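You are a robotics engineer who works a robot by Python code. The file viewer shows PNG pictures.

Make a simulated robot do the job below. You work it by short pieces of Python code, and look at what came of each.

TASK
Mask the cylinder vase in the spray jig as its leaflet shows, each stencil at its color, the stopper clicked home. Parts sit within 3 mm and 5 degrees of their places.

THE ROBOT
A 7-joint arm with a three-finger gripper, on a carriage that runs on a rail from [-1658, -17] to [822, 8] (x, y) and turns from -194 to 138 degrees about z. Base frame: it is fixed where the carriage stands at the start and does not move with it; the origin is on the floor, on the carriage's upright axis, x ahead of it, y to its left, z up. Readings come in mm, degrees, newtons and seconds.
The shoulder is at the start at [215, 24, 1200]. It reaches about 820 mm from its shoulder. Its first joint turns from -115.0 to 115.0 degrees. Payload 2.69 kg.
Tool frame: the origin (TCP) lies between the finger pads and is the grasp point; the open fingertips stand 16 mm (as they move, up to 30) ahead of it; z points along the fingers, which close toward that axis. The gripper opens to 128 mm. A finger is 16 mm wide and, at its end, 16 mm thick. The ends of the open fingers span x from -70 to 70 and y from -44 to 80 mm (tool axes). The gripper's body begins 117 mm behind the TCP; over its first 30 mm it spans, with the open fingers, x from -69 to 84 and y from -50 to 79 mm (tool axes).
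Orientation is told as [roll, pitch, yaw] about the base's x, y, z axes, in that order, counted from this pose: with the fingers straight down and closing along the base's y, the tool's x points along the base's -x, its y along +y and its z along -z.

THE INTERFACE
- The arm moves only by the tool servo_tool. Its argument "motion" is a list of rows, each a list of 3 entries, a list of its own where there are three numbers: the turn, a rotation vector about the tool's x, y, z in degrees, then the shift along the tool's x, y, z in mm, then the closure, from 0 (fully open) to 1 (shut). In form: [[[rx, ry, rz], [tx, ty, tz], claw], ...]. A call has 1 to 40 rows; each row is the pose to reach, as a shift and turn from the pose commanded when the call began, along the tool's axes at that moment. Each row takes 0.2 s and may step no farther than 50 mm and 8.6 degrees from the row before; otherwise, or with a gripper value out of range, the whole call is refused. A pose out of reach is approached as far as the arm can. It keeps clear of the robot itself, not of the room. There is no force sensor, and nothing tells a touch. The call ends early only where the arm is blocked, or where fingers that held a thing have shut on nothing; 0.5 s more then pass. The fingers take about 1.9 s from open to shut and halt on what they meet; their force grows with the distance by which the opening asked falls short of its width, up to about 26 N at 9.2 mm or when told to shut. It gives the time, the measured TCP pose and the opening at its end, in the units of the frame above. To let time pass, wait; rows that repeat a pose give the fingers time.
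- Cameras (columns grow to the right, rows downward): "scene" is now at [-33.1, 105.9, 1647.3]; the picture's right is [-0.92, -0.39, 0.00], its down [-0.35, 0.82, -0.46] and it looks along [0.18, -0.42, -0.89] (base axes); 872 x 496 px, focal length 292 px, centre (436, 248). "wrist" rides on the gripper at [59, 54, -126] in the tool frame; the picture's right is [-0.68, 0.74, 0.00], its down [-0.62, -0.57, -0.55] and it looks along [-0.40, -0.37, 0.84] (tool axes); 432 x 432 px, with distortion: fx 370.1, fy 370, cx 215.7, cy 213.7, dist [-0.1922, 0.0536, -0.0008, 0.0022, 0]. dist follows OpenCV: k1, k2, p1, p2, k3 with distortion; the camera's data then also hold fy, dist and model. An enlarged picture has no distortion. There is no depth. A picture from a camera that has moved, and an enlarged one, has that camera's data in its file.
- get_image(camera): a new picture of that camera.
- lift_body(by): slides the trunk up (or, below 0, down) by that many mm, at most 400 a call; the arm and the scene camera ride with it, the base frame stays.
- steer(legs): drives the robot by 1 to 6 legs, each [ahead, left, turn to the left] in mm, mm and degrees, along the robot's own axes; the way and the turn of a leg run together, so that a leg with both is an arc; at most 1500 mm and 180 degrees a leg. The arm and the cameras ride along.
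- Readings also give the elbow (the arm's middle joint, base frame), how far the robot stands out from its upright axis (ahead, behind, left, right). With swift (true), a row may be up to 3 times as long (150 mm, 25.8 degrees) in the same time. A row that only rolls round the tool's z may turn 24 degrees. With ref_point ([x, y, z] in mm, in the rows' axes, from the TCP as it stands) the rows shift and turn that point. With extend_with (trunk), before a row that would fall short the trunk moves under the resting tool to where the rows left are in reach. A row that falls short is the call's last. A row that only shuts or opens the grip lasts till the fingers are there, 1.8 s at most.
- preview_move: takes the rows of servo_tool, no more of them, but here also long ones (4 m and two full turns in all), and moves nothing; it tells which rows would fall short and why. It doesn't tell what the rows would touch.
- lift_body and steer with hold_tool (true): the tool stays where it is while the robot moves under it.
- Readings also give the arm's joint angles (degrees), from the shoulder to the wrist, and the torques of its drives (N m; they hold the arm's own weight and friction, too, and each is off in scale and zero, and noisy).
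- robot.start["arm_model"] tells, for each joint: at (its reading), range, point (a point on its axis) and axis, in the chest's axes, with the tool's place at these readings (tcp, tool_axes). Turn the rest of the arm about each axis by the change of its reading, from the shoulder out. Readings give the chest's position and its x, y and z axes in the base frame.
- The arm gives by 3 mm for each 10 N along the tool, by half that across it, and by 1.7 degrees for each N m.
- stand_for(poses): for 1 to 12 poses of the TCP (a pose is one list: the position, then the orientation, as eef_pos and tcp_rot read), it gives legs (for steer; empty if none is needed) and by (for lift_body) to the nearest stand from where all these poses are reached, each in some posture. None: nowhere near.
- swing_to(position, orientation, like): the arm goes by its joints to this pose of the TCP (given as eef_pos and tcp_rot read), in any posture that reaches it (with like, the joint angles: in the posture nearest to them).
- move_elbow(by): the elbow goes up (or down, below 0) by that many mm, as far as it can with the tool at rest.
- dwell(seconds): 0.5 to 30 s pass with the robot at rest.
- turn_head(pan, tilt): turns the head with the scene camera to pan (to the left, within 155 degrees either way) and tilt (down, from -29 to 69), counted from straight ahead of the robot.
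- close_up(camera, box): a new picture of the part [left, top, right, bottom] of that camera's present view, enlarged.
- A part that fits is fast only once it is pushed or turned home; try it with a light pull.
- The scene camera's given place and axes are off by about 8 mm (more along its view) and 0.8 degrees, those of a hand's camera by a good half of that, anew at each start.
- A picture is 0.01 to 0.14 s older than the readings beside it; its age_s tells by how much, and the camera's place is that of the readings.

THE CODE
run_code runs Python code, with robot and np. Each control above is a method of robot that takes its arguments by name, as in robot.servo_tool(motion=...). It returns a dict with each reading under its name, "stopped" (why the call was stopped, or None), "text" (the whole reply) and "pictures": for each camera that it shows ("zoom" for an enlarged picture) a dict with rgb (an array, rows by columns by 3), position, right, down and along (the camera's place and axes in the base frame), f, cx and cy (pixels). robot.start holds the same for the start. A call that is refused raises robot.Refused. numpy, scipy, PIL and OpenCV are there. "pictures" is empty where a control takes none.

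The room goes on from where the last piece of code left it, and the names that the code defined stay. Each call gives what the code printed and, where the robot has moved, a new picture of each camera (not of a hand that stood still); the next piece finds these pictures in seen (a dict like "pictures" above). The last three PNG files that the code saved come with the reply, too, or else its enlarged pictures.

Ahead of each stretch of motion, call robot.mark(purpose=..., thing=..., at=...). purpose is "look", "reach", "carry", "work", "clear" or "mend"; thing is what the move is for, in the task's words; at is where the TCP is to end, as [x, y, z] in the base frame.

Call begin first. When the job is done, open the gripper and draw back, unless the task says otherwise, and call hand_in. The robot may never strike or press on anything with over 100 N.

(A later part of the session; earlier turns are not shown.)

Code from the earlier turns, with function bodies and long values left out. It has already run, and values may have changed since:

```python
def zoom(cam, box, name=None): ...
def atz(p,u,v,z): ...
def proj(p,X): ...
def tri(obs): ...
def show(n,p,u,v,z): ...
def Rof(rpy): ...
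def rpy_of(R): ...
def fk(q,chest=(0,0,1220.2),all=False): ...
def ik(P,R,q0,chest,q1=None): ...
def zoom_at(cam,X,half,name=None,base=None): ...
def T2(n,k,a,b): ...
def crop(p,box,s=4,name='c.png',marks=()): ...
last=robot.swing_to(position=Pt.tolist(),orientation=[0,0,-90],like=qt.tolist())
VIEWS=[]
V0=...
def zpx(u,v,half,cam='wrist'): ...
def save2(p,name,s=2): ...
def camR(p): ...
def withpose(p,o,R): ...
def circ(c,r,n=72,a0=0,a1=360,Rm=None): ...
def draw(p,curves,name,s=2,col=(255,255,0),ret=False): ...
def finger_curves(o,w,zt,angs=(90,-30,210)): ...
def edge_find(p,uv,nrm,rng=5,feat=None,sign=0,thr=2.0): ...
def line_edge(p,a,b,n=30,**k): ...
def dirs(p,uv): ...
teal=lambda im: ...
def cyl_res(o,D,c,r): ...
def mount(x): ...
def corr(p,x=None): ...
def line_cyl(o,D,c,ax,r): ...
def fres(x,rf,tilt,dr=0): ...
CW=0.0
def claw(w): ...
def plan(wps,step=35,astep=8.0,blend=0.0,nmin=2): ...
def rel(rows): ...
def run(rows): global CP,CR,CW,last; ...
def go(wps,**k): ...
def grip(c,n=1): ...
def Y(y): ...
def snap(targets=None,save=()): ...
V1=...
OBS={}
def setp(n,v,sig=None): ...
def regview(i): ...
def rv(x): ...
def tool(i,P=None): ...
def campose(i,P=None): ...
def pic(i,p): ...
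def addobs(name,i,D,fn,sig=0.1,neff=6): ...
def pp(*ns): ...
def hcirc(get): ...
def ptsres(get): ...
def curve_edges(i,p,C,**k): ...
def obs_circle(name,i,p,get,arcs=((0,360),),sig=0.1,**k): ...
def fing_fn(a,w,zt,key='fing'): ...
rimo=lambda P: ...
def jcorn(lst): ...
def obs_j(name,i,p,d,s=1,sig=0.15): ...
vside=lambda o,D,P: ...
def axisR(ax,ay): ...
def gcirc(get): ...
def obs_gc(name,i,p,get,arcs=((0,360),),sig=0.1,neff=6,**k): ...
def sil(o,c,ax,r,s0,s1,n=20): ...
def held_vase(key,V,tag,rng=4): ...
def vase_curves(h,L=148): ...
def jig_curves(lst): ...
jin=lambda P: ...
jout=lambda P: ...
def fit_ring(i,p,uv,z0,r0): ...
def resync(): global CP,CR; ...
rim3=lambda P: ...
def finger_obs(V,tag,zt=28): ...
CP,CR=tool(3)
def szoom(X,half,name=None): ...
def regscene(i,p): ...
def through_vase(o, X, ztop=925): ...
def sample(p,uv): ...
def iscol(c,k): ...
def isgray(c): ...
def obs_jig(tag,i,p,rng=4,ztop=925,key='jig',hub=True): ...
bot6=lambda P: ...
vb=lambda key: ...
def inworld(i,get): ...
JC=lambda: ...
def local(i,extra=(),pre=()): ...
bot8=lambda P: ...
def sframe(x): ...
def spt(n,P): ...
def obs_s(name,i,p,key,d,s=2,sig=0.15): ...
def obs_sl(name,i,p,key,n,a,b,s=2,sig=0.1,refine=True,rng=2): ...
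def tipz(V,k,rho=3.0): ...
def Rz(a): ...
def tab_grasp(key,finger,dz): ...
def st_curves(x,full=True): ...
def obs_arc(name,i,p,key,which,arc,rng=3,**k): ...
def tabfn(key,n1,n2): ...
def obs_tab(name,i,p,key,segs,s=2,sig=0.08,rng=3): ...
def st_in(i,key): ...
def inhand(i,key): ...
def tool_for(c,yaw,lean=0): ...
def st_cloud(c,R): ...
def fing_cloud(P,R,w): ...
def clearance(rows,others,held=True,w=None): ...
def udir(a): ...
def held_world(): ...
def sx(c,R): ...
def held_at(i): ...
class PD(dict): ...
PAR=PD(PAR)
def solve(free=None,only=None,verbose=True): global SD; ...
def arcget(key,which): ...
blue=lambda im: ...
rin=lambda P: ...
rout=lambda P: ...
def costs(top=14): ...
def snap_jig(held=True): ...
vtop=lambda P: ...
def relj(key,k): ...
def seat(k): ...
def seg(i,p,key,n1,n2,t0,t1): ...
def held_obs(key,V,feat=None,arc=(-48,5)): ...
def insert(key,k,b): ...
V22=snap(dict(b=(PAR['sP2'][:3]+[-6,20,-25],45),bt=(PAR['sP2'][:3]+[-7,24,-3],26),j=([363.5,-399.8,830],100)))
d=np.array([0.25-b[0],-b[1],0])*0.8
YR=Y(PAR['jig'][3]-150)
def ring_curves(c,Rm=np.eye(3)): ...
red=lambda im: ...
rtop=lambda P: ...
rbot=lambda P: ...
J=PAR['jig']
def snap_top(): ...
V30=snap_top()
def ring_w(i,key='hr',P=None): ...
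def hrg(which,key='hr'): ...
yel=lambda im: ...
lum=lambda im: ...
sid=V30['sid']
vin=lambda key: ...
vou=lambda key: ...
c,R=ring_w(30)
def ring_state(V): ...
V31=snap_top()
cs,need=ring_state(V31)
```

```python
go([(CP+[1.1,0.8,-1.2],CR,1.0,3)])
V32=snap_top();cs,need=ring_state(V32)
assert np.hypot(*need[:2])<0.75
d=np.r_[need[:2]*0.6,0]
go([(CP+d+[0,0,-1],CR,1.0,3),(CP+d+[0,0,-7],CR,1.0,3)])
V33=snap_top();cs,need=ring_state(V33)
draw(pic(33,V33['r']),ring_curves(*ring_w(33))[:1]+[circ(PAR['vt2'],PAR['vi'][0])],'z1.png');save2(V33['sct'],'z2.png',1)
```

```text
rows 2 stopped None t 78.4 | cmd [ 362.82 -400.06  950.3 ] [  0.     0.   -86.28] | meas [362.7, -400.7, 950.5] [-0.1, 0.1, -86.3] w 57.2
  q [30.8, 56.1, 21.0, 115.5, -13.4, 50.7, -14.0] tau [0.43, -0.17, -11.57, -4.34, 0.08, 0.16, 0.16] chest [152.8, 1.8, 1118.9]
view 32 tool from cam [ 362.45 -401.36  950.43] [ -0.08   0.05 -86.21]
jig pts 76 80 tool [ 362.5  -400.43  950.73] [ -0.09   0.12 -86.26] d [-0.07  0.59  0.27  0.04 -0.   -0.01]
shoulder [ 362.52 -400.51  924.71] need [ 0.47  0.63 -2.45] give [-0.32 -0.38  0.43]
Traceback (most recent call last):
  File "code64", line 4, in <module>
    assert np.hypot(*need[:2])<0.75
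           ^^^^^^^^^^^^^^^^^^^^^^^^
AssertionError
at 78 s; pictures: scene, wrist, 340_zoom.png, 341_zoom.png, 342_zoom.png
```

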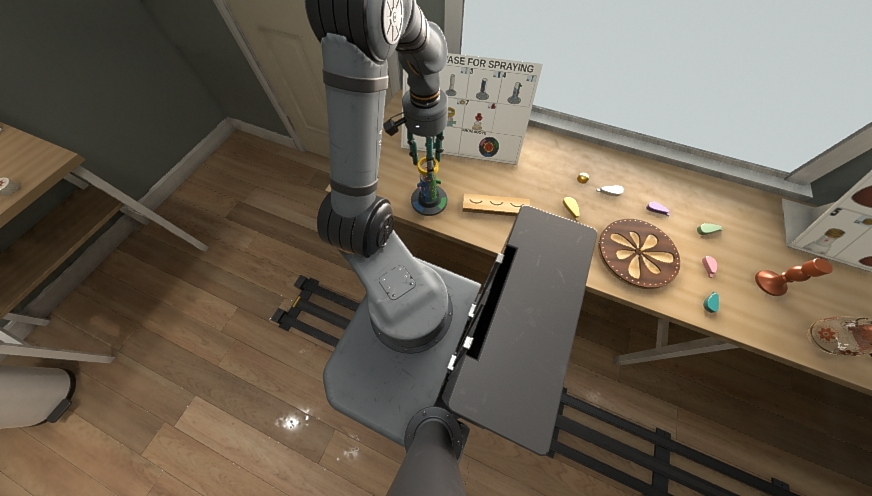

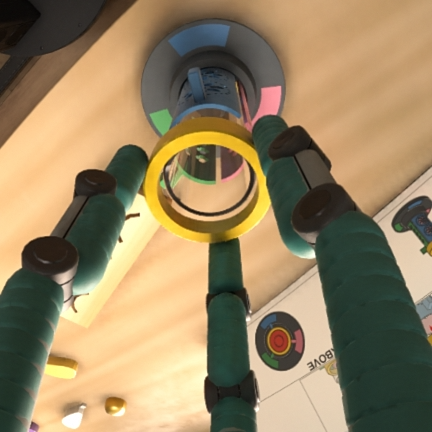

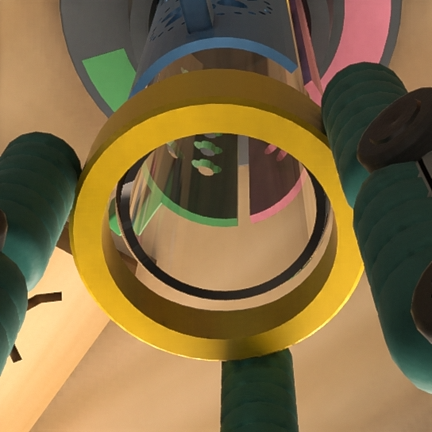

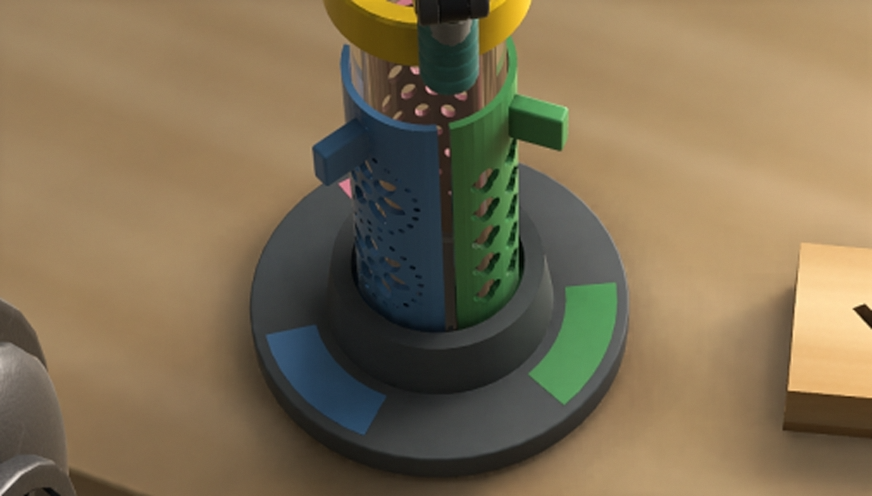

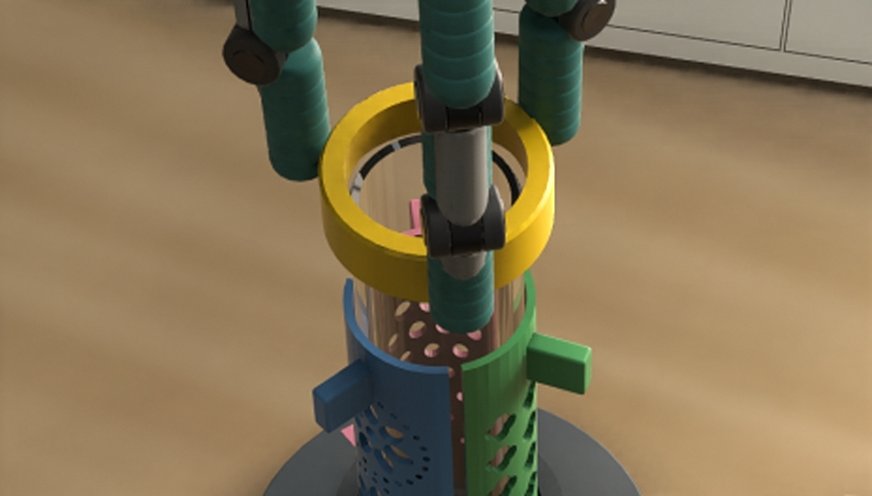

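```python
go([(CP+[0.3,0.35,-1],CR,1.0,3),(CP+[0.3,0.35,-7],CR,1.0,3)])
V33=snap_top();cs,need=ring_state(V33)
draw(pic(33,V33['r']),ring_curves(*ring_w(33))[:1]+[circ(PAR['vt2'],PAR['vi'][0])],'z1.png');save2(V33['sct'],'z2.png',1)
```

```text
rows 4 stopped None t 79.5 | cmd [ 363.12 -399.71  943.3 ] [  0.     0.   -86.28] | meas [361.9, -400.3, 944.3] [-0.1, 0.1, -86.3] w 57.2
  q [30.5, 56.5, 21.8, 116.2, -12.9, 48.9, -13.7] tau [0.31, -0.31, -11.67, -3.42, 0.31, 0.19, 0.11] chest [152.8, 1.7, 1118.9]
view 33 tool from cam [ 363.17 -400.02  943.92] [ -0.05   0.03 -86.17]
jig pts 73 80 tool [ 362.55 -399.44  944.01] [ -0.06   0.12 -86.21] d [ 0.02  0.72 -0.1   0.05 -0.01  0.02]
shoulder [ 362.58 -399.52  917.98] need [ 0.41 -0.37  4.28] give [-0.57  0.27  0.71]
at 80 s; pictures: scene, wrist, z1.png, z2.png
```

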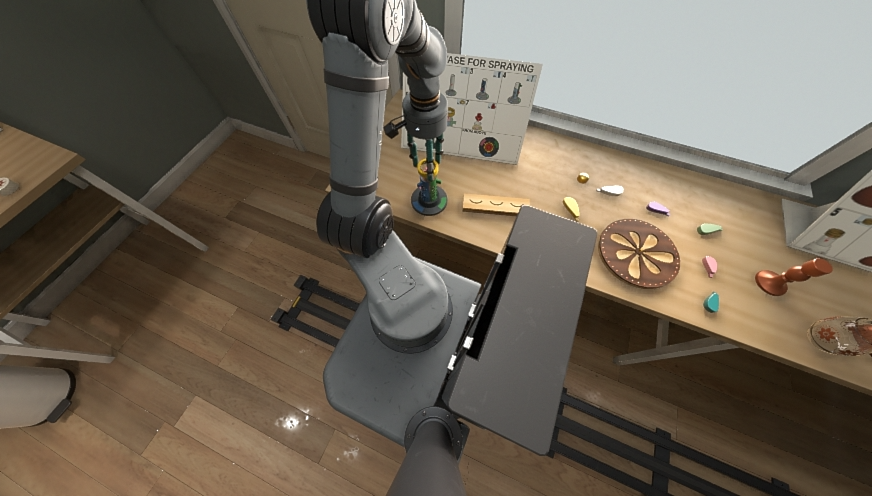

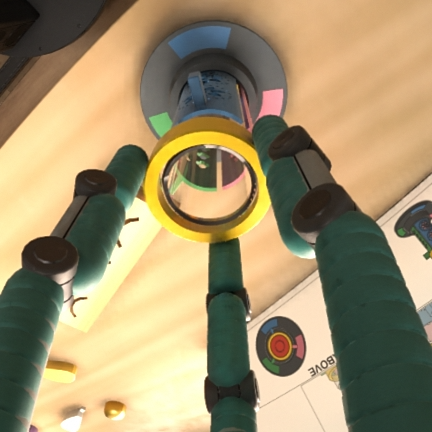

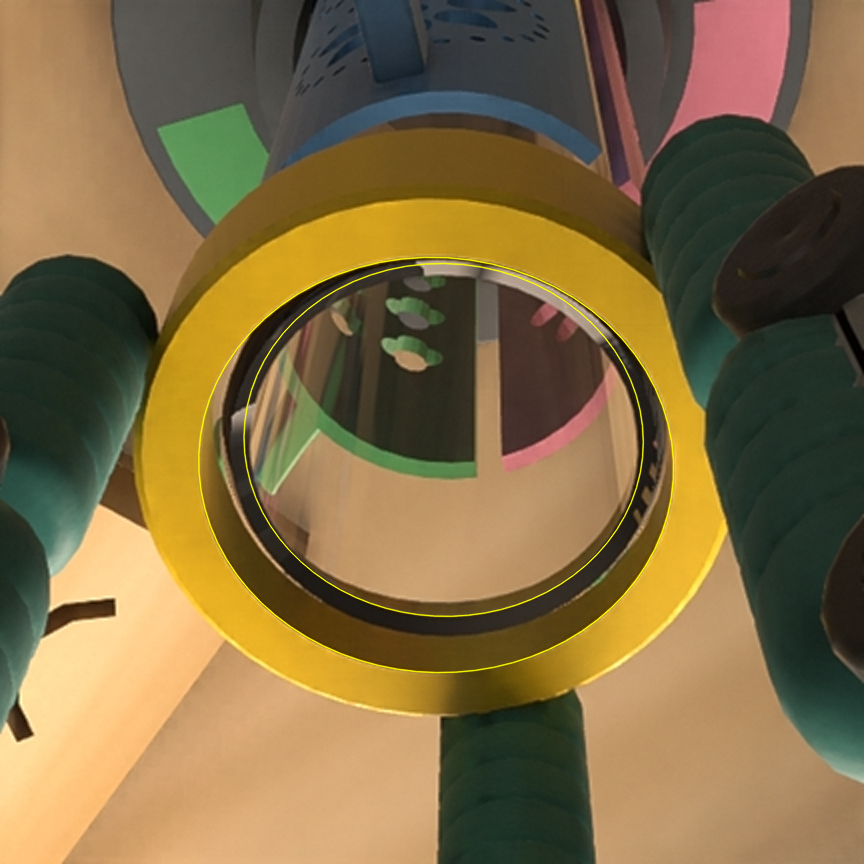

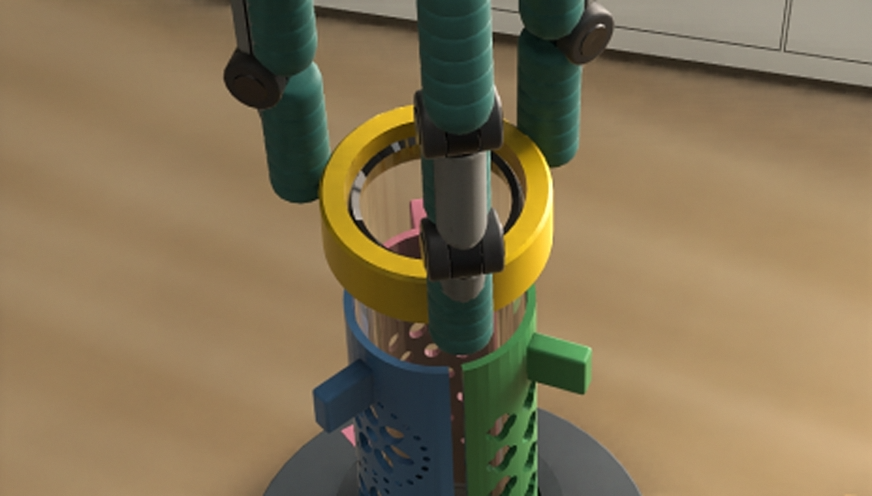

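```python
go([(CP+[0.3,-0.1,-21],CR,1.0,9),(CP+[0.3,-0.1,-32],CR,1.0,3.5)])
V34=snap_top();cs,need=ring_state(V34)
draw(pic(34,V34['r']),ring_curves(*ring_w(34))+[circ(PAR['vt2'],PAR['vi'][0])],'z1.png');save2(V34['sct'],'z2.png',1)
```

```text
rows 7 stopped None t 81.1 | cmd [ 363.42 -399.81  911.3 ] [  0.     0.   -86.28] | meas [363.0, -399.3, 913.3] [-0.1, 0.1, -86.3] w 57.2
  q [29.4, 57.7, 26.6, 117.7, -10.9, 41.6, -11.7] tau [0.76, -0.3, -10.45, -2.61, 0.13, 0.32, 0.09] chest [152.2, 1.8, 1120.5]
view 34 tool from cam [ 362.72 -398.26  912.76] [ -0.01   0.04 -86.21]
jig pts 66 80 tool [ 363.08 -399.19  912.92] [ -0.05   0.05 -86.23] d [ 0.22 -0.41 -0.11 -0.02 -0.01  0.03]
shoulder [ 363.11 -399.3   886.89] need [-0.13 -0.59 35.36] give [-0.34  0.62  1.62]
at 81 s; pictures: scene, wrist, z1.png, z2.png
```

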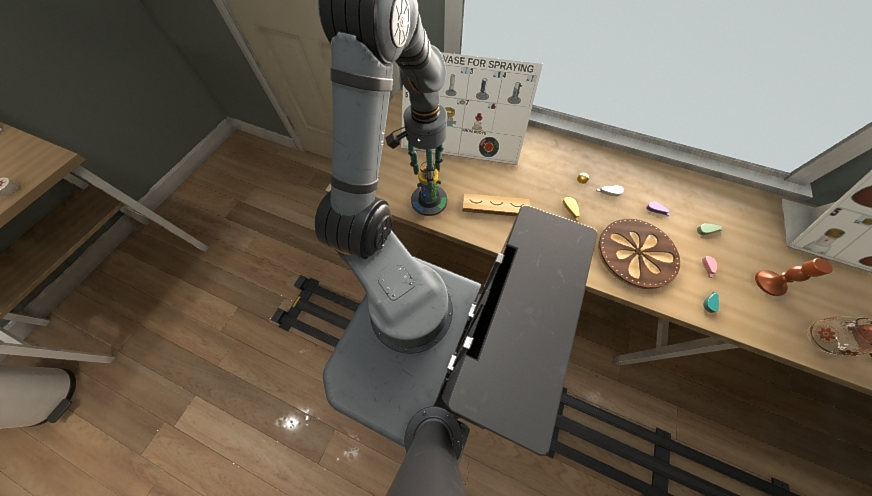

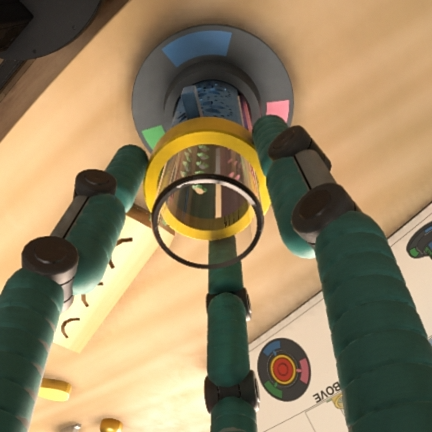

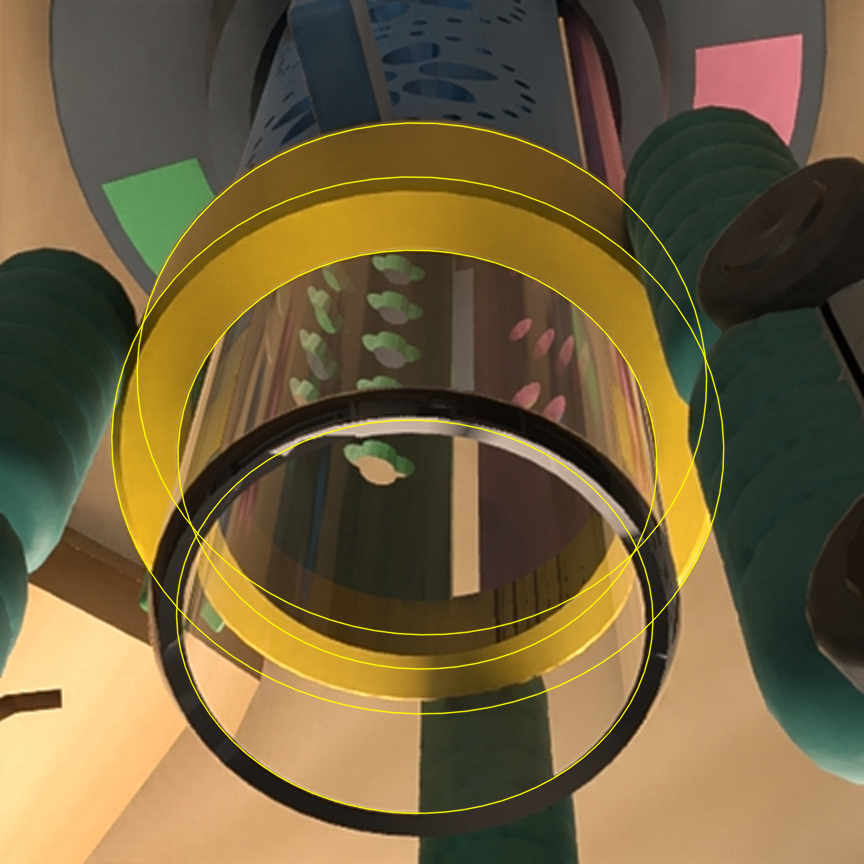

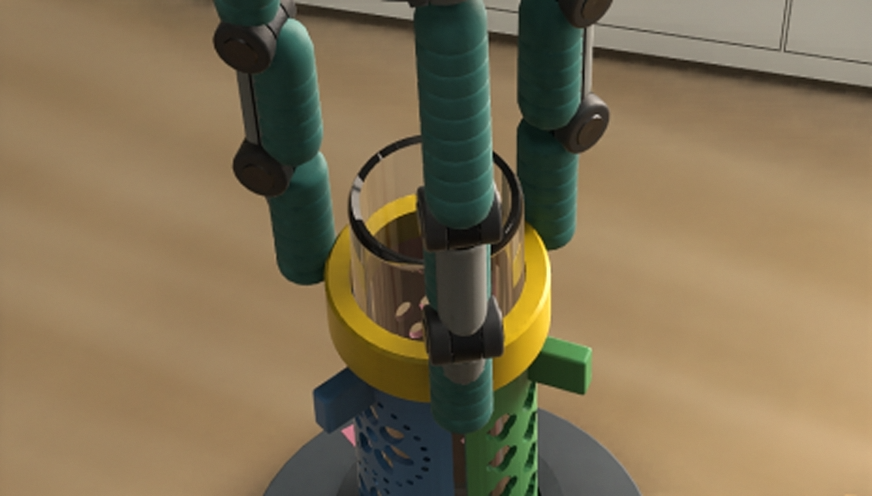

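```python
setp('stp',[575,-337,804]);setp('sg',[10,12,2,17,25,22,29,42,18],[2,2,1,5,5,2,5,4,3])
# r knob top, r knob, chamfer depth, knob bottom depth, flange top depth, r flange, flange bottom depth, total height, r plug end
def sprof(P): 
    rt,rk,dc,dk,df,rf,db,H,rp=P['sg'];return dict(kt=(0,rt),kc=(dc,rk),kb=(dk,rk),ft=(df,rf),fb=(db,rf),pb=(H,rp))
def sget(n,key='stp'): return lambda P:(P[key][:3]-[0,0,sprof(P)[n][0]],sprof(P)[n][1])
def obs_st(i,p,d,s=2,sig=.12):
    for n,pts in d.items(): addobs(f'stp{i}{n}',i,dirs(p,np.array(pts)/s),hcirc(sget(n)),sig)
obs_st(0,V0['st'],dict(ft=[(160,430),(445,729),(705,470),(420,169)],kt=[(273,530),(398,401),(536,545),(410,668)],kc=[(250,520),(400,367),(565,540),(415,688)],kb=[(415,334)]))
obs_st(22,V22['st'],dict(ft=[(266,425),(540,267),(694,358),(400,520)],kt=[(486,620),(615,546),(690,590),(560,662)],kc=[(455,600),(610,517),(700,562)],kb=[(410,505),(560,420)],fb=[(251,400),(520,236)],pb=[(440,183),(330,218),(540,203)]),sig=.25)
addobs('stp_table',0,np.array([[0,0,1.]]),lambda o,D,P:np.array([P['stp'][2]-P['sg'][7]-761.8]),.4)
solve(free=['stp','sg'],only=lambda k,v:k.startswith('stp'),verbose=2);pp('stp','sg')
def stop_curves(c,Rm=np.eye(3)): return [circ(c-d*Rm[:,2],r,Rm=Rm) for d,r in sprof(PAR).values()]
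draw(pic(22,V22['st']),stop_curves(PAR['stp']),'z1.png')
zl=zoom('scene',[466,98,506,132],'z2.png')
```

```text
cost 27.2 {'stp0ft': 0.12, 'stp0kt': 0.05, 'stp0kc': 0.1, 'stp0kb': 0.05, 'stp22ft': 0.45, 'stp22kt': 0.49, 'stp22kc': 0.39, 'stp22kb': 0.58, 'stp22fb': 0.43, 'stp22pb': 0.31, 'stp_table': 1.19}
  stp [ 576.38 -337.68  801.68] +- [0.05 0.04 0.11]
  sg [ 9.98 12.02  1.81 12.92 24.03 22.01 27.81 38.69 16.59] +- [0.06 0.05 0.19 0.21 0.17 0.06 0.23 0.36 0.4 ]
at 81 s; pictures: z1.png, z2.png
```

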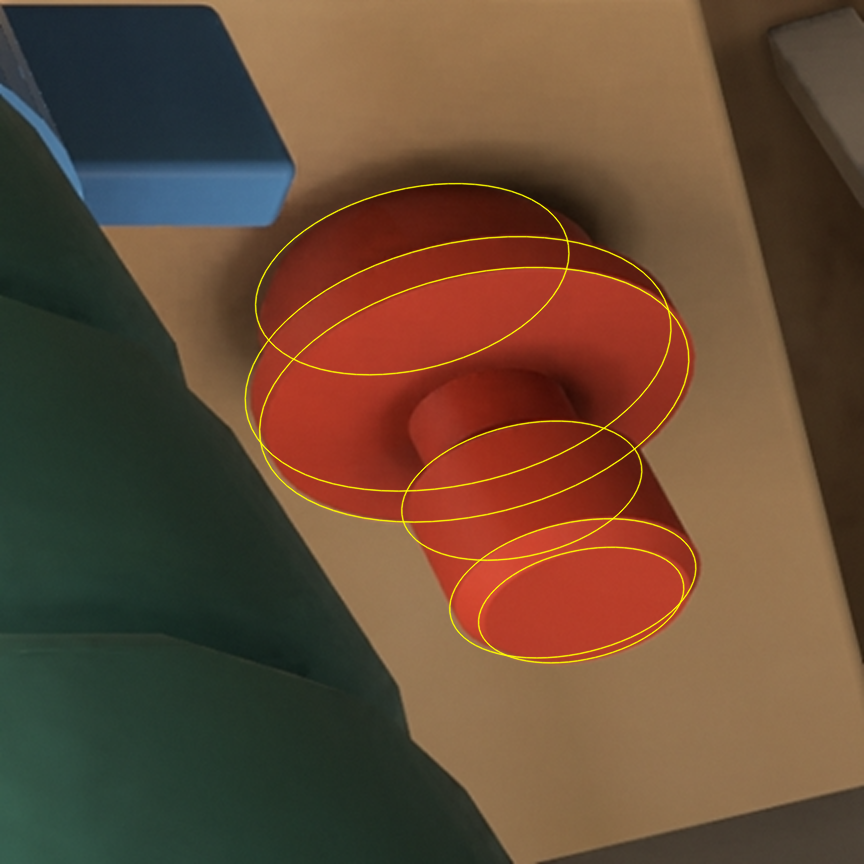

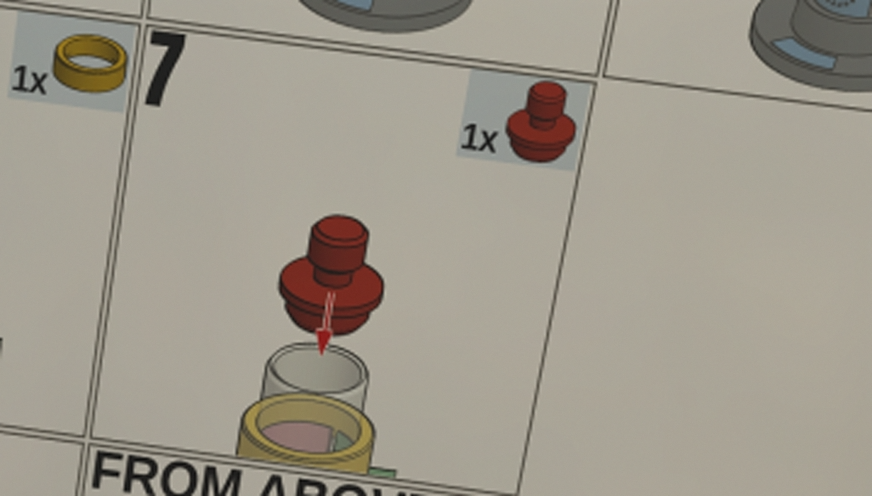

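```python
S=PAR['stp']
robot.mark(purpose='clear',thing='yellow ring',at=[363,-400,966])
run([(CP+[0,0,1.3],CR,1.0),(CP+[0,0,1.3],CR,claw(74))])
assert last['gripper_width']>68
robot.mark(purpose='reach',thing='stopper',at=[S[0],S[1],S[2]+7.5])
rows=plan([([363.3,-399.8,974],YR,CW,26),([450,-375,966],YR,claw(62),36),([S[0]-12,S[1]-3,875],YR,claw(44),38),([S[0],S[1],842],YR,claw(44),20)],blend=0.5)
cl=clearance(rows,[seat(0),seat(1),seat(2)],held=False);print(cl.min(0))
assert cl[:,3:].min()>8
run(rows)
V35=snap(dict(st=(S-[0,0,15],34)));regview(35)
for rg in (12,4):
    obs_circle('stp35ft',35,V35['st'],sget('ft'),arcs=((130,330),),rng=rg,feat=lambda im:im[...,1]);obs_circle('stp35kt',35,V35['st'],sget('kt'),rng=rg*.7)
    solve(free=['d35','stp','sg','d0','d22'],verbose=False)
pp('stp','sg','d35');print(tool(35)[0]-CP)
draw(pic(35,V35['st']),stop_curves(PAR['stp']),'z1.png')
```

```text
rows 2 stopped None t 82.0 | cmd [ 363.42 -399.81  912.6 ] [  0.     0.   -86.28] | meas [363.0, -399.3, 913.2] [0.0, 0.3, -86.2] w 73.6
  q [29.4, 57.7, 26.5, 117.7, -10.9, 41.7, -11.7] tau [0.48, -0.33, -12.84, -3.14, 0.24, 0.21, 0.13] chest [152.3, 1.4, 1120.3]
[ 363.35 -399.81  842.     12.59   14.77]
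rows 12 stopped None t 84.9 | cmd [ 576.38 -337.68  842.  ] [  0.     0.   -86.28] | meas [575.3, -338.8, 842.7] [-0.2, 0.4, -86.5] w 44.1
  q [10.9, 44.8, 43.8, 105.1, -9.3, 36.5, 21.3] tau [0.6, 0.16, -15.36, -2.99, 0.33, 0.07, 0.04] chest [152.3, 1.4, 1120.4]
view 35 tool from cam [ 576.36 -336.93  842.6 ] [ -0.06   0.34 -86.4 ]
  stp [ 576.41 -337.55  801.68] +- [0.07 0.08 0.13]
  sg [10.   12.03  1.86 12.86 23.93 22.03 27.73 39.07 16.06] +- [0.04 0.05 0.16 0.2  0.13 0.05 0.21 0.33 0.38]
  d35 [ 0.5   0.76 -0.33  0.08 -0.04  0.  ] +- [0.17 0.18 0.39 0.09 0.09 0.1 ]
[-0.05  0.57  0.32]
at 85 s; pictures: scene, wrist, z1.png
```

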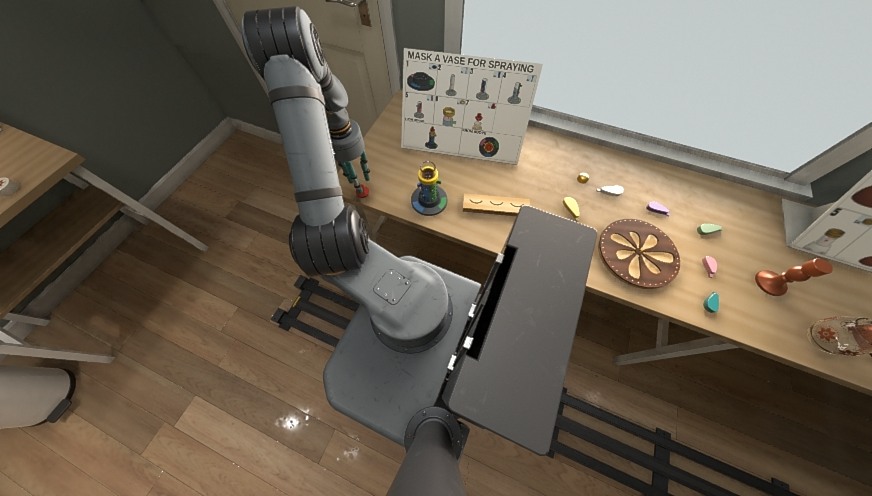

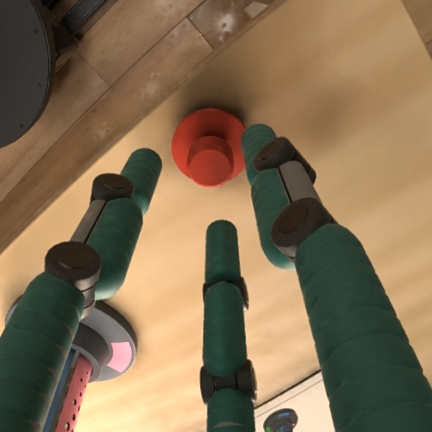

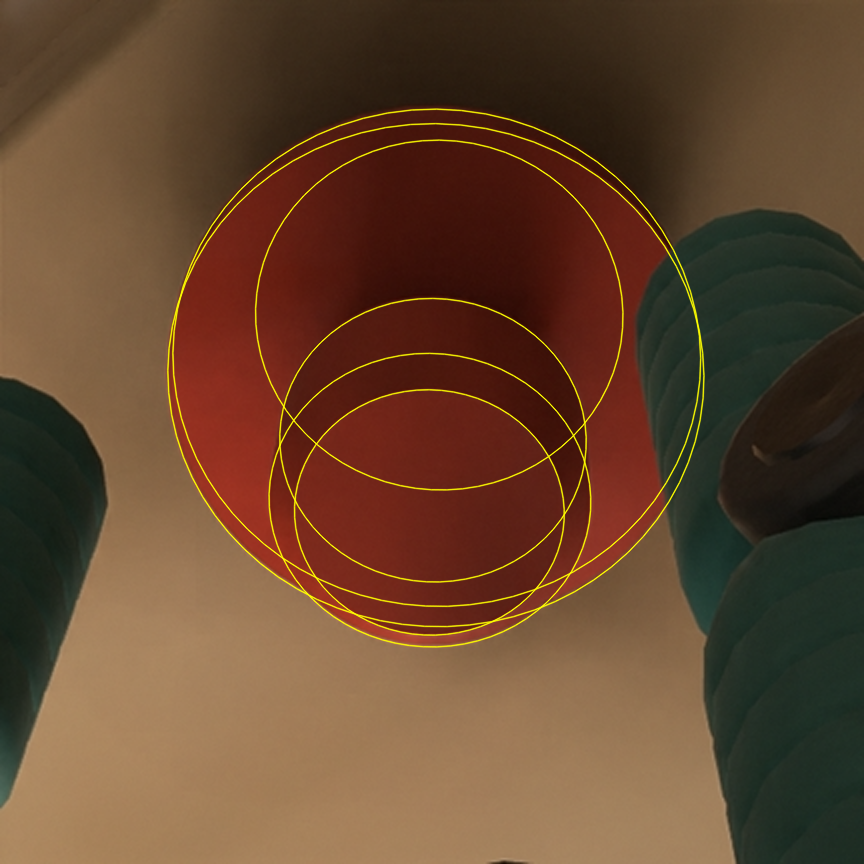

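```python
A35=szoom([363.2,-400,850],26);A35t=szoom([363.2,-400,905],22)
S=PAR['stp']
rows=plan([([S[0],S[1]-0.3,S[2]+7.6],YR,claw(36),14)])
P_,R_,_=rows[-1];run(rows+[(P_,R_,1.0)]*2)
assert 20<last['gripper_width']<26
V36=snap(dict(st=(S-[0,0,15],34)));regview(36)
vt=PAR['vt2']
robot.mark(purpose='carry',thing='stopper',at=[vt[0],vt[1],958])
go([(CP+[0,0,28],YR,1.0,18),([490,-363,960],YR,1.0,38),([430,-380,990],YR,1.0,34),([vt[0]+4,vt[1]+1,989],YR,1.0,28),([vt[0]+0.2,vt[1]-0.1,975],YR,1.0,10)],blend=0.7)
if last['stopped']: snap();resync()
V37=snap_top();i=V37['i']
setp('hs',[0,0,7.6,0,0],[.4,.4,1.5,2,2])
draw(pic(i,V37['r']),stop_curves(*ring_w(i,'hs'))[3:]+[circ(PAR['vt2'],PAR['vr'][0])],'z1.png');draw(pic(V37['sid'],V37['sct']),stop_curves(*ring_w(i,'hs'))[3:4]+[circ(PAR['vt2'],PAR['vr'][0])],'z2.png',s=1);save2(A35,'z3.png',1)
```

```text
rows 6 stopped None t 86.8 | cmd [ 576.41 -337.85  809.28] [  0.     0.   -86.28] | meas [574.2, -338.7, 808.6] [0.0, -0.2, -86.4] w 23.1
  q [10.1, 45.8, 48.9, 104.8, -7.9, 30.3, 22.8] tau [0.57, 0.2, -15.3, -2.9, 0.15, 0.28, 0.09] chest [152.3, 1.4, 1120.4]
view 36 tool from cam [ 575.67 -338.22  808.55] [  0.01  -0.15 -86.4 ]
rows 13 stopped None t 89.7 | cmd [ 363.18 -399.99  975.  ] [  0.     0.   -86.28] | meas [362.0, -399.3, 974.9] [0.0, 0.1, -86.4] w 23.1
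  q [32.7, 53.8, 17.5, 114.2, -15.1, 56.5, -15.3] tau [0.57, 0.34, -11.54, -4.25, 0.21, 0.13, 0.15] chest [152.3, 1.3, 1120.4]
view 37 tool from cam [ 362.66 -399.39  973.68] [ -0.09   0.21 -86.34]
jig pts 75 80 tool [ 362.34 -399.89  975.07] [ -0.04   0.09 -86.34] d [ 0.01 -0.55  0.78 -0.06 -0.01  0.03]
at 90 s; pictures: scene, wrist, z1.png, z2.png, z3.png
```

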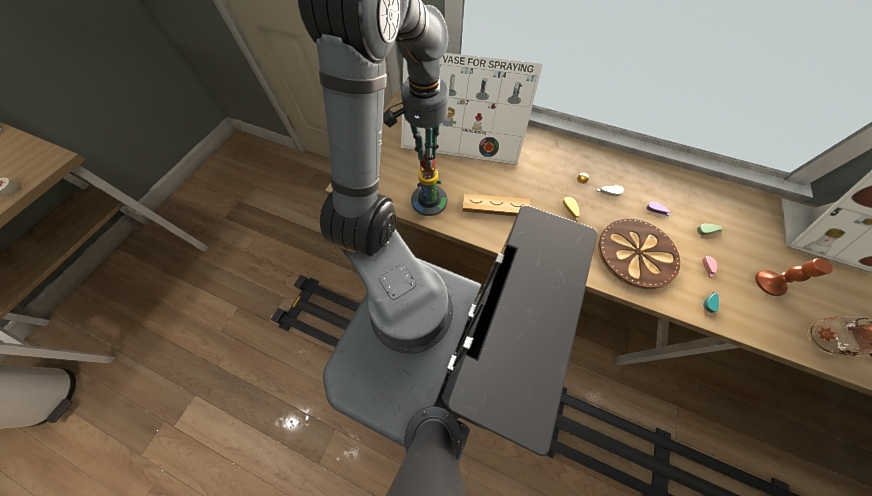

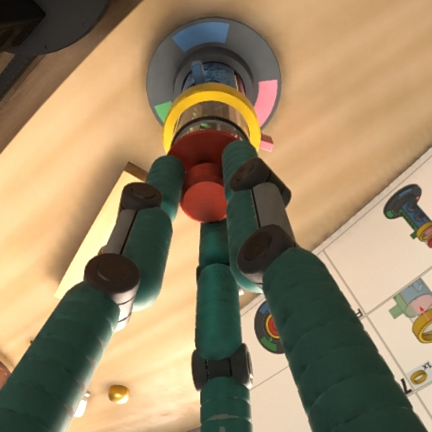

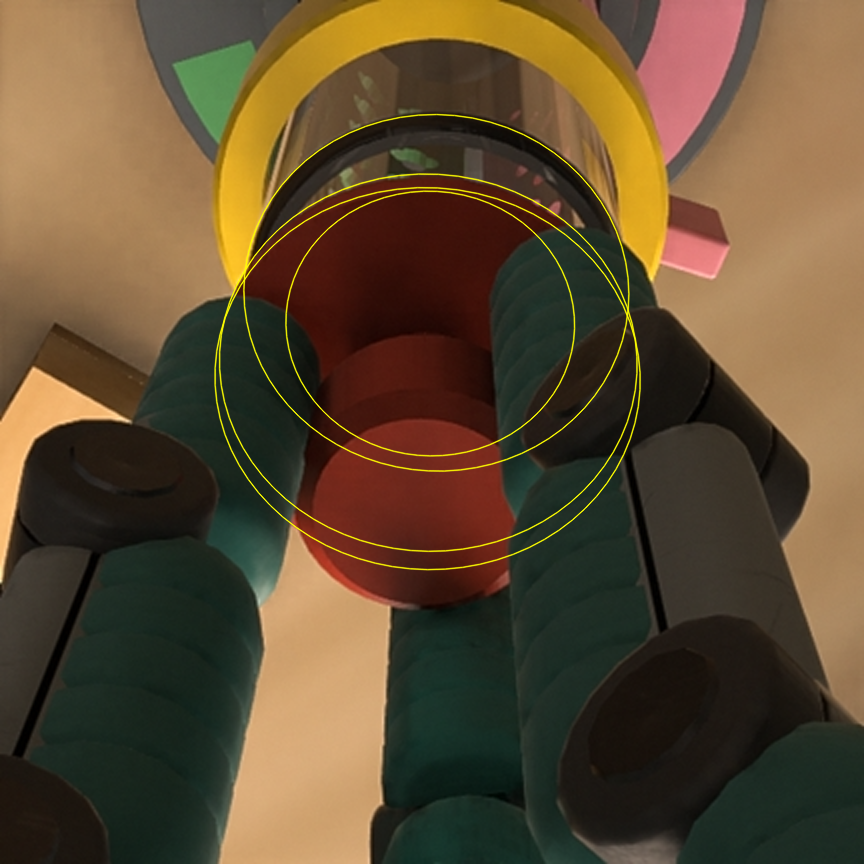

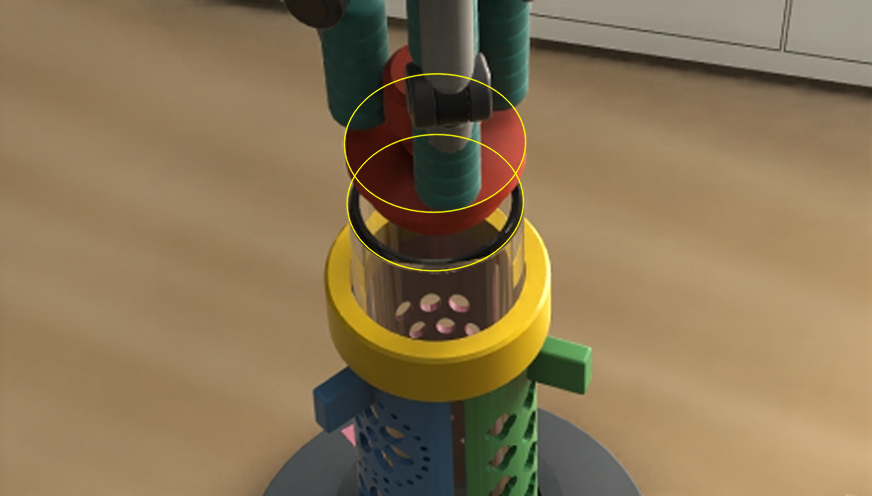

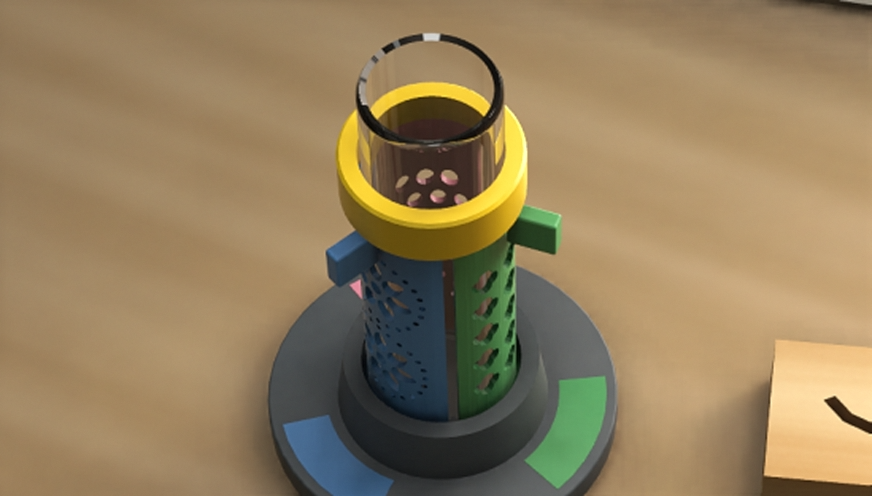

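```python
def hsg(n,key):
    def g(P):
        Rm=axisR(*P[key][3:]);d,r=sprof(P)[n];return P[key][:3]+d*Rm[:,2],r,Rm
    return g
redn=lambda im:im[...,0]-im[...,1]
def stop_state(V,key,init):
    i=V['i'];setp(key,init,[.4,.4,1.5,1.5,1.5]);sid=V['sid']
    for rg in (6,2.5):
        obs_gc(key+'kt','T',V['r'],hsg('kt',key),arcs=((-30,70),),rng=rg,feat=redn,thr=1);obs_gc(key+'kc','T',V['r'],hsg('kc',key),arcs=((180,290),),rng=rg,feat=redn)
        obs_gc(key+'fb','T',V['r'],hsg('fb',key),arcs=((-10,70),),rng=rg,feat=redn)
        obs_gc(key+'sft',sid,V['sct'],inworld(i,hsg('ft',key)),arcs=((60,85),(215,255)),rng=rg*.7,feat=redn,sig=.2)
        solve(free=[key],only=lambda k,v:k.startswith(key),verbose=False)
    c,R=ring_w(i,key);fb=c-PAR['sg'][6]*R[:,2];pp(key);print('flange underside',fb,'tilt',np.degrees(R[:2,2]),'above rim',fb-PAR['vt2'],'give',tool(i)[0]-CP);return fb
fb=stop_state(V37,'hsA',PAR['hs'])
need=PAR['vt2']-fb;zs=CP[2]+need[2];print(zs)
assert np.hypot(*need[:2])<1.5
d=np.r_[need[:2]*0.6,0]
go([(CP+d+[0,0,-5],CR,1.0,5),(CP+d+[0,0,need[2]-1],CR,1.0,4)])
V38=snap_top();fb=stop_state(V38,'hsB',PAR['hsA'])
save2(V38['r'],'z1.png');save2(V38['sct'],'z2.png',1)
```

```text
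hsA [-0.31 -0.42  7.69  0.38  0.72] +- [0.07 0.1  0.17 0.18 0.25]
flange underside [ 362.25 -399.96  939.66] tilt [-0.64 -0.52] above rim [-0.74 -0.08 17.4 ] give [-0.85  0.1   0.07]
957.6020474487445
rows 6 stopped None t 91.1 | cmd [ 363.63 -399.94  956.6 ] [  0.     0.   -86.28] | meas [363.3, -400.3, 959.1] [-0.2, 0.0, -86.4] w 23.1
  q [31.8, 54.4, 19.7, 115.3, -14.2, 52.4, -13.6] tau [0.42, 0.16, -9.17, -2.72, 0.53, -0.04, 0.02] chest [152.0, 2.1, 1120.5]
view 38 tool from cam [ 363.5  -401.12  958.95] [ -0.24  -0.02 -86.22]
jig pts 77 80 tool [ 363.53 -400.61  959.12] [ -0.2   -0.01 -86.33] d [ 0.13  0.1   0.09 -0.   -0.02 -0.02]
  hsB [-0.26 -0.37  7.6   0.44  0.74] +- [0.07 0.1  0.17 0.18 0.25]
flange underside [ 363.4  -400.68  923.79] tilt [-0.52 -0.46] above rim [ 0.42 -0.8   1.54] give [-0.1  -0.67  2.51]
at 91 s; pictures: scene, wrist, z1.png, z2.png
```

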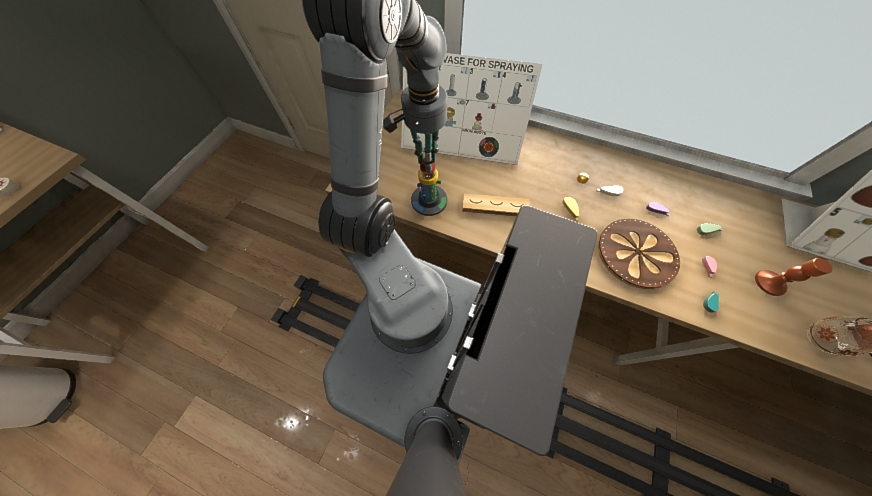

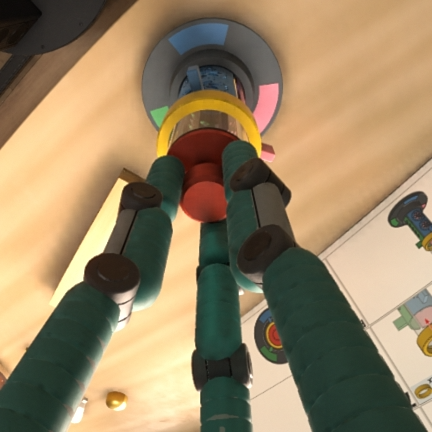

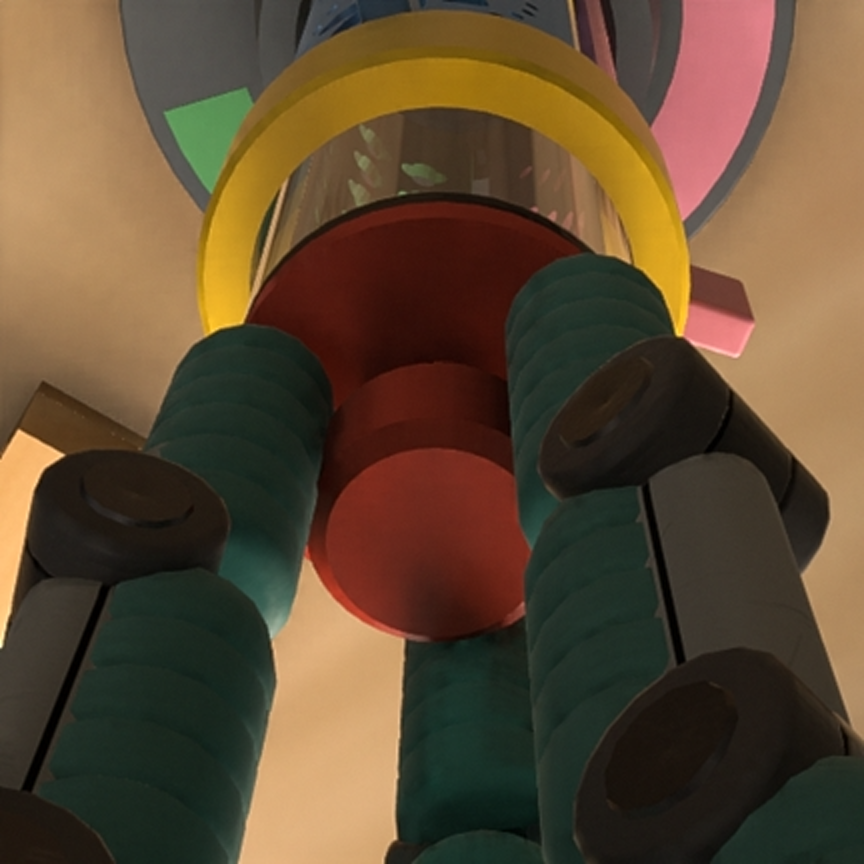

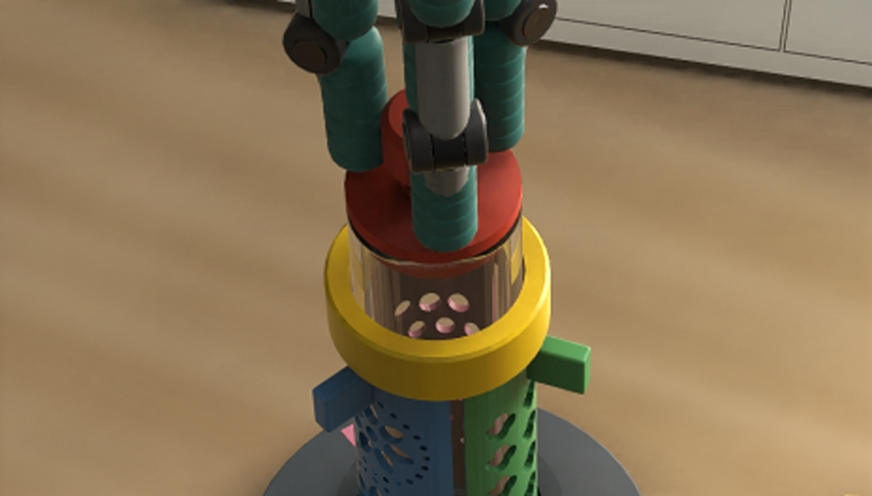

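```python
robot.mark(purpose='work',thing='stopper',at=[363.2,-399.8,957.6])
go([(CP+[-0.3,0.4,-5],CR,1.0,2.5)])
V39=snap_top();fb=stop_state(V39,'hsC',PAR['hsB'])
save2(V39['r'],'z1.png');save2(V39['sct'],'z2.png',1)
```

```text
rows 4 stopped None t 92.0 | cmd [ 363.33 -399.54  951.6 ] [  0.     0.   -86.28] | meas [363.0, -400.1, 959.0] [-0.1, -0.1, -86.4] w 23.1
  q [31.8, 54.5, 19.8, 115.3, -14.0, 52.1, -13.7] tau [0.69, -0.28, -4.01, -0.04, 0.32, -0.1, 0.05] chest [153.0, 2.3, 1120.4]
view 39 tool from cam [ 363.22 -399.81  958.  ] [ -0.16  -0.14 -86.3 ]
jig pts 77 80 tool [ 363.29 -400.33  958.94] [ -0.12  -0.16 -86.33] d [ 0.18 -0.38  0.44 -0.04 -0.02  0.02]
  hsC [-0.21 -0.33  7.51  0.35  0.72] +- [0.07 0.1  0.17 0.18 0.25]
flange underside [ 363.24 -400.47  923.7 ] tilt [-0.59 -0.23] above rim [ 0.26 -0.58  1.45] give [-0.04 -0.79  7.34]
at 92 s; pictures: scene, wrist, z1.png, z2.png
```

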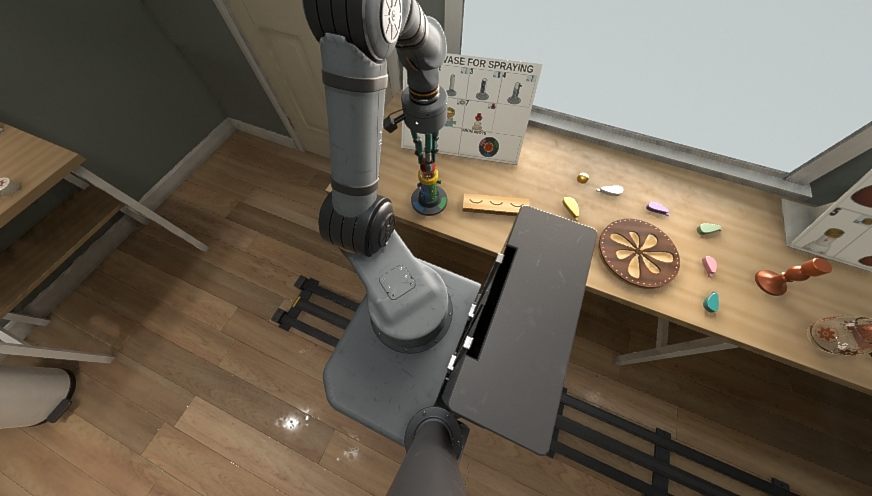

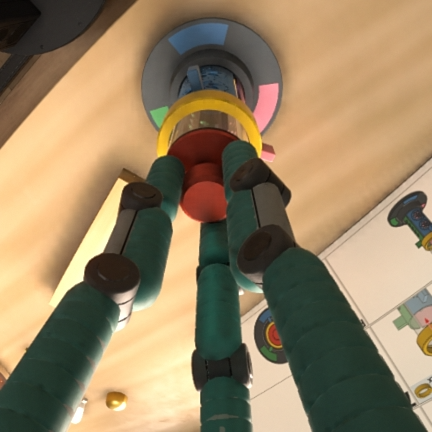

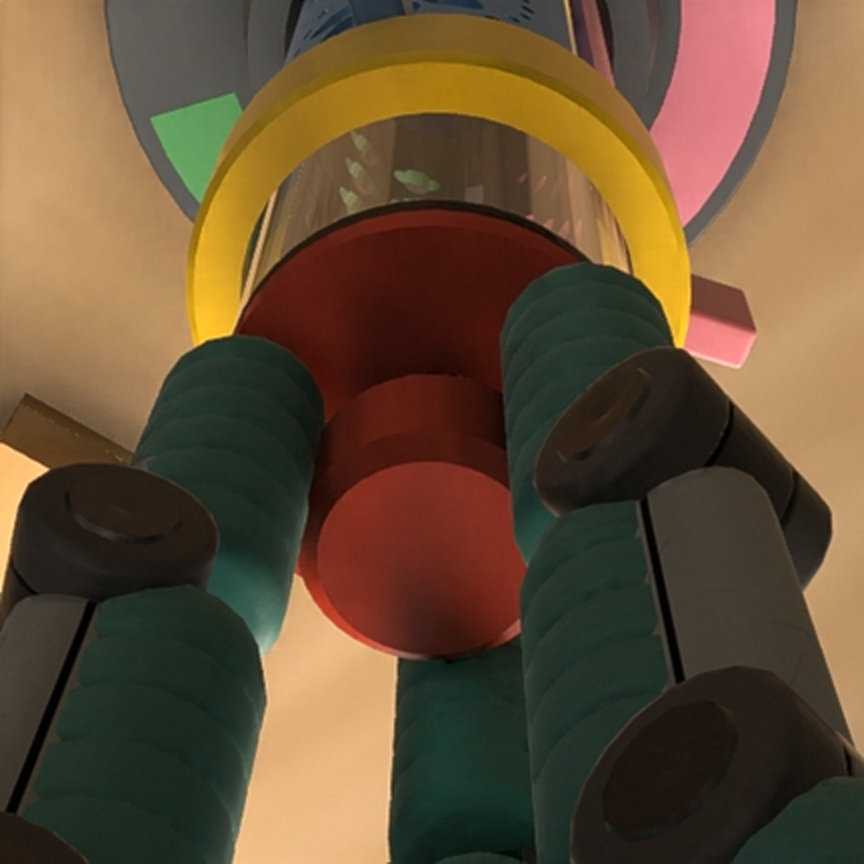

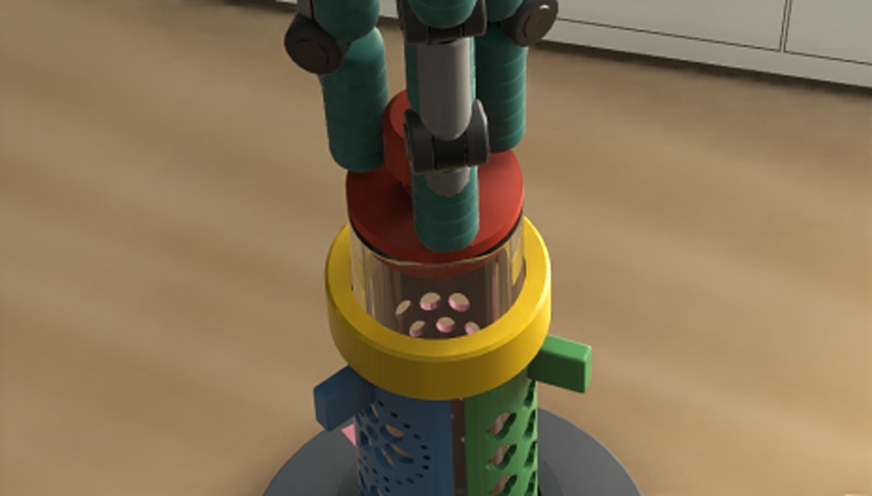

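```python
g1=szoom([363.2,-400,922],11)
w=robot.get_image(camera='wrist')['pictures']['wrist']
g2=zpx(208,140,42)
c,R=ring_w(39,'hsC');cur=[circ(c-PAR['sg'][6]*R[:,2],22,Rm=R),circ(PAR['vt2'],PAR['vr'][0])]
def boost(p): q=dict(p);q['rgb']=(255*(p['rgb']/255.)**0.6).astype(np.uint8);return q
save2(boost(g1),'z1.png',1);save2(boost(g2),'z2.png');draw(pic(V39['sid'],boost(g1)),cur,'z3.png',s=1)
```

```text
at 92 s; pictures: z1.png, z2.png, z3.png
```

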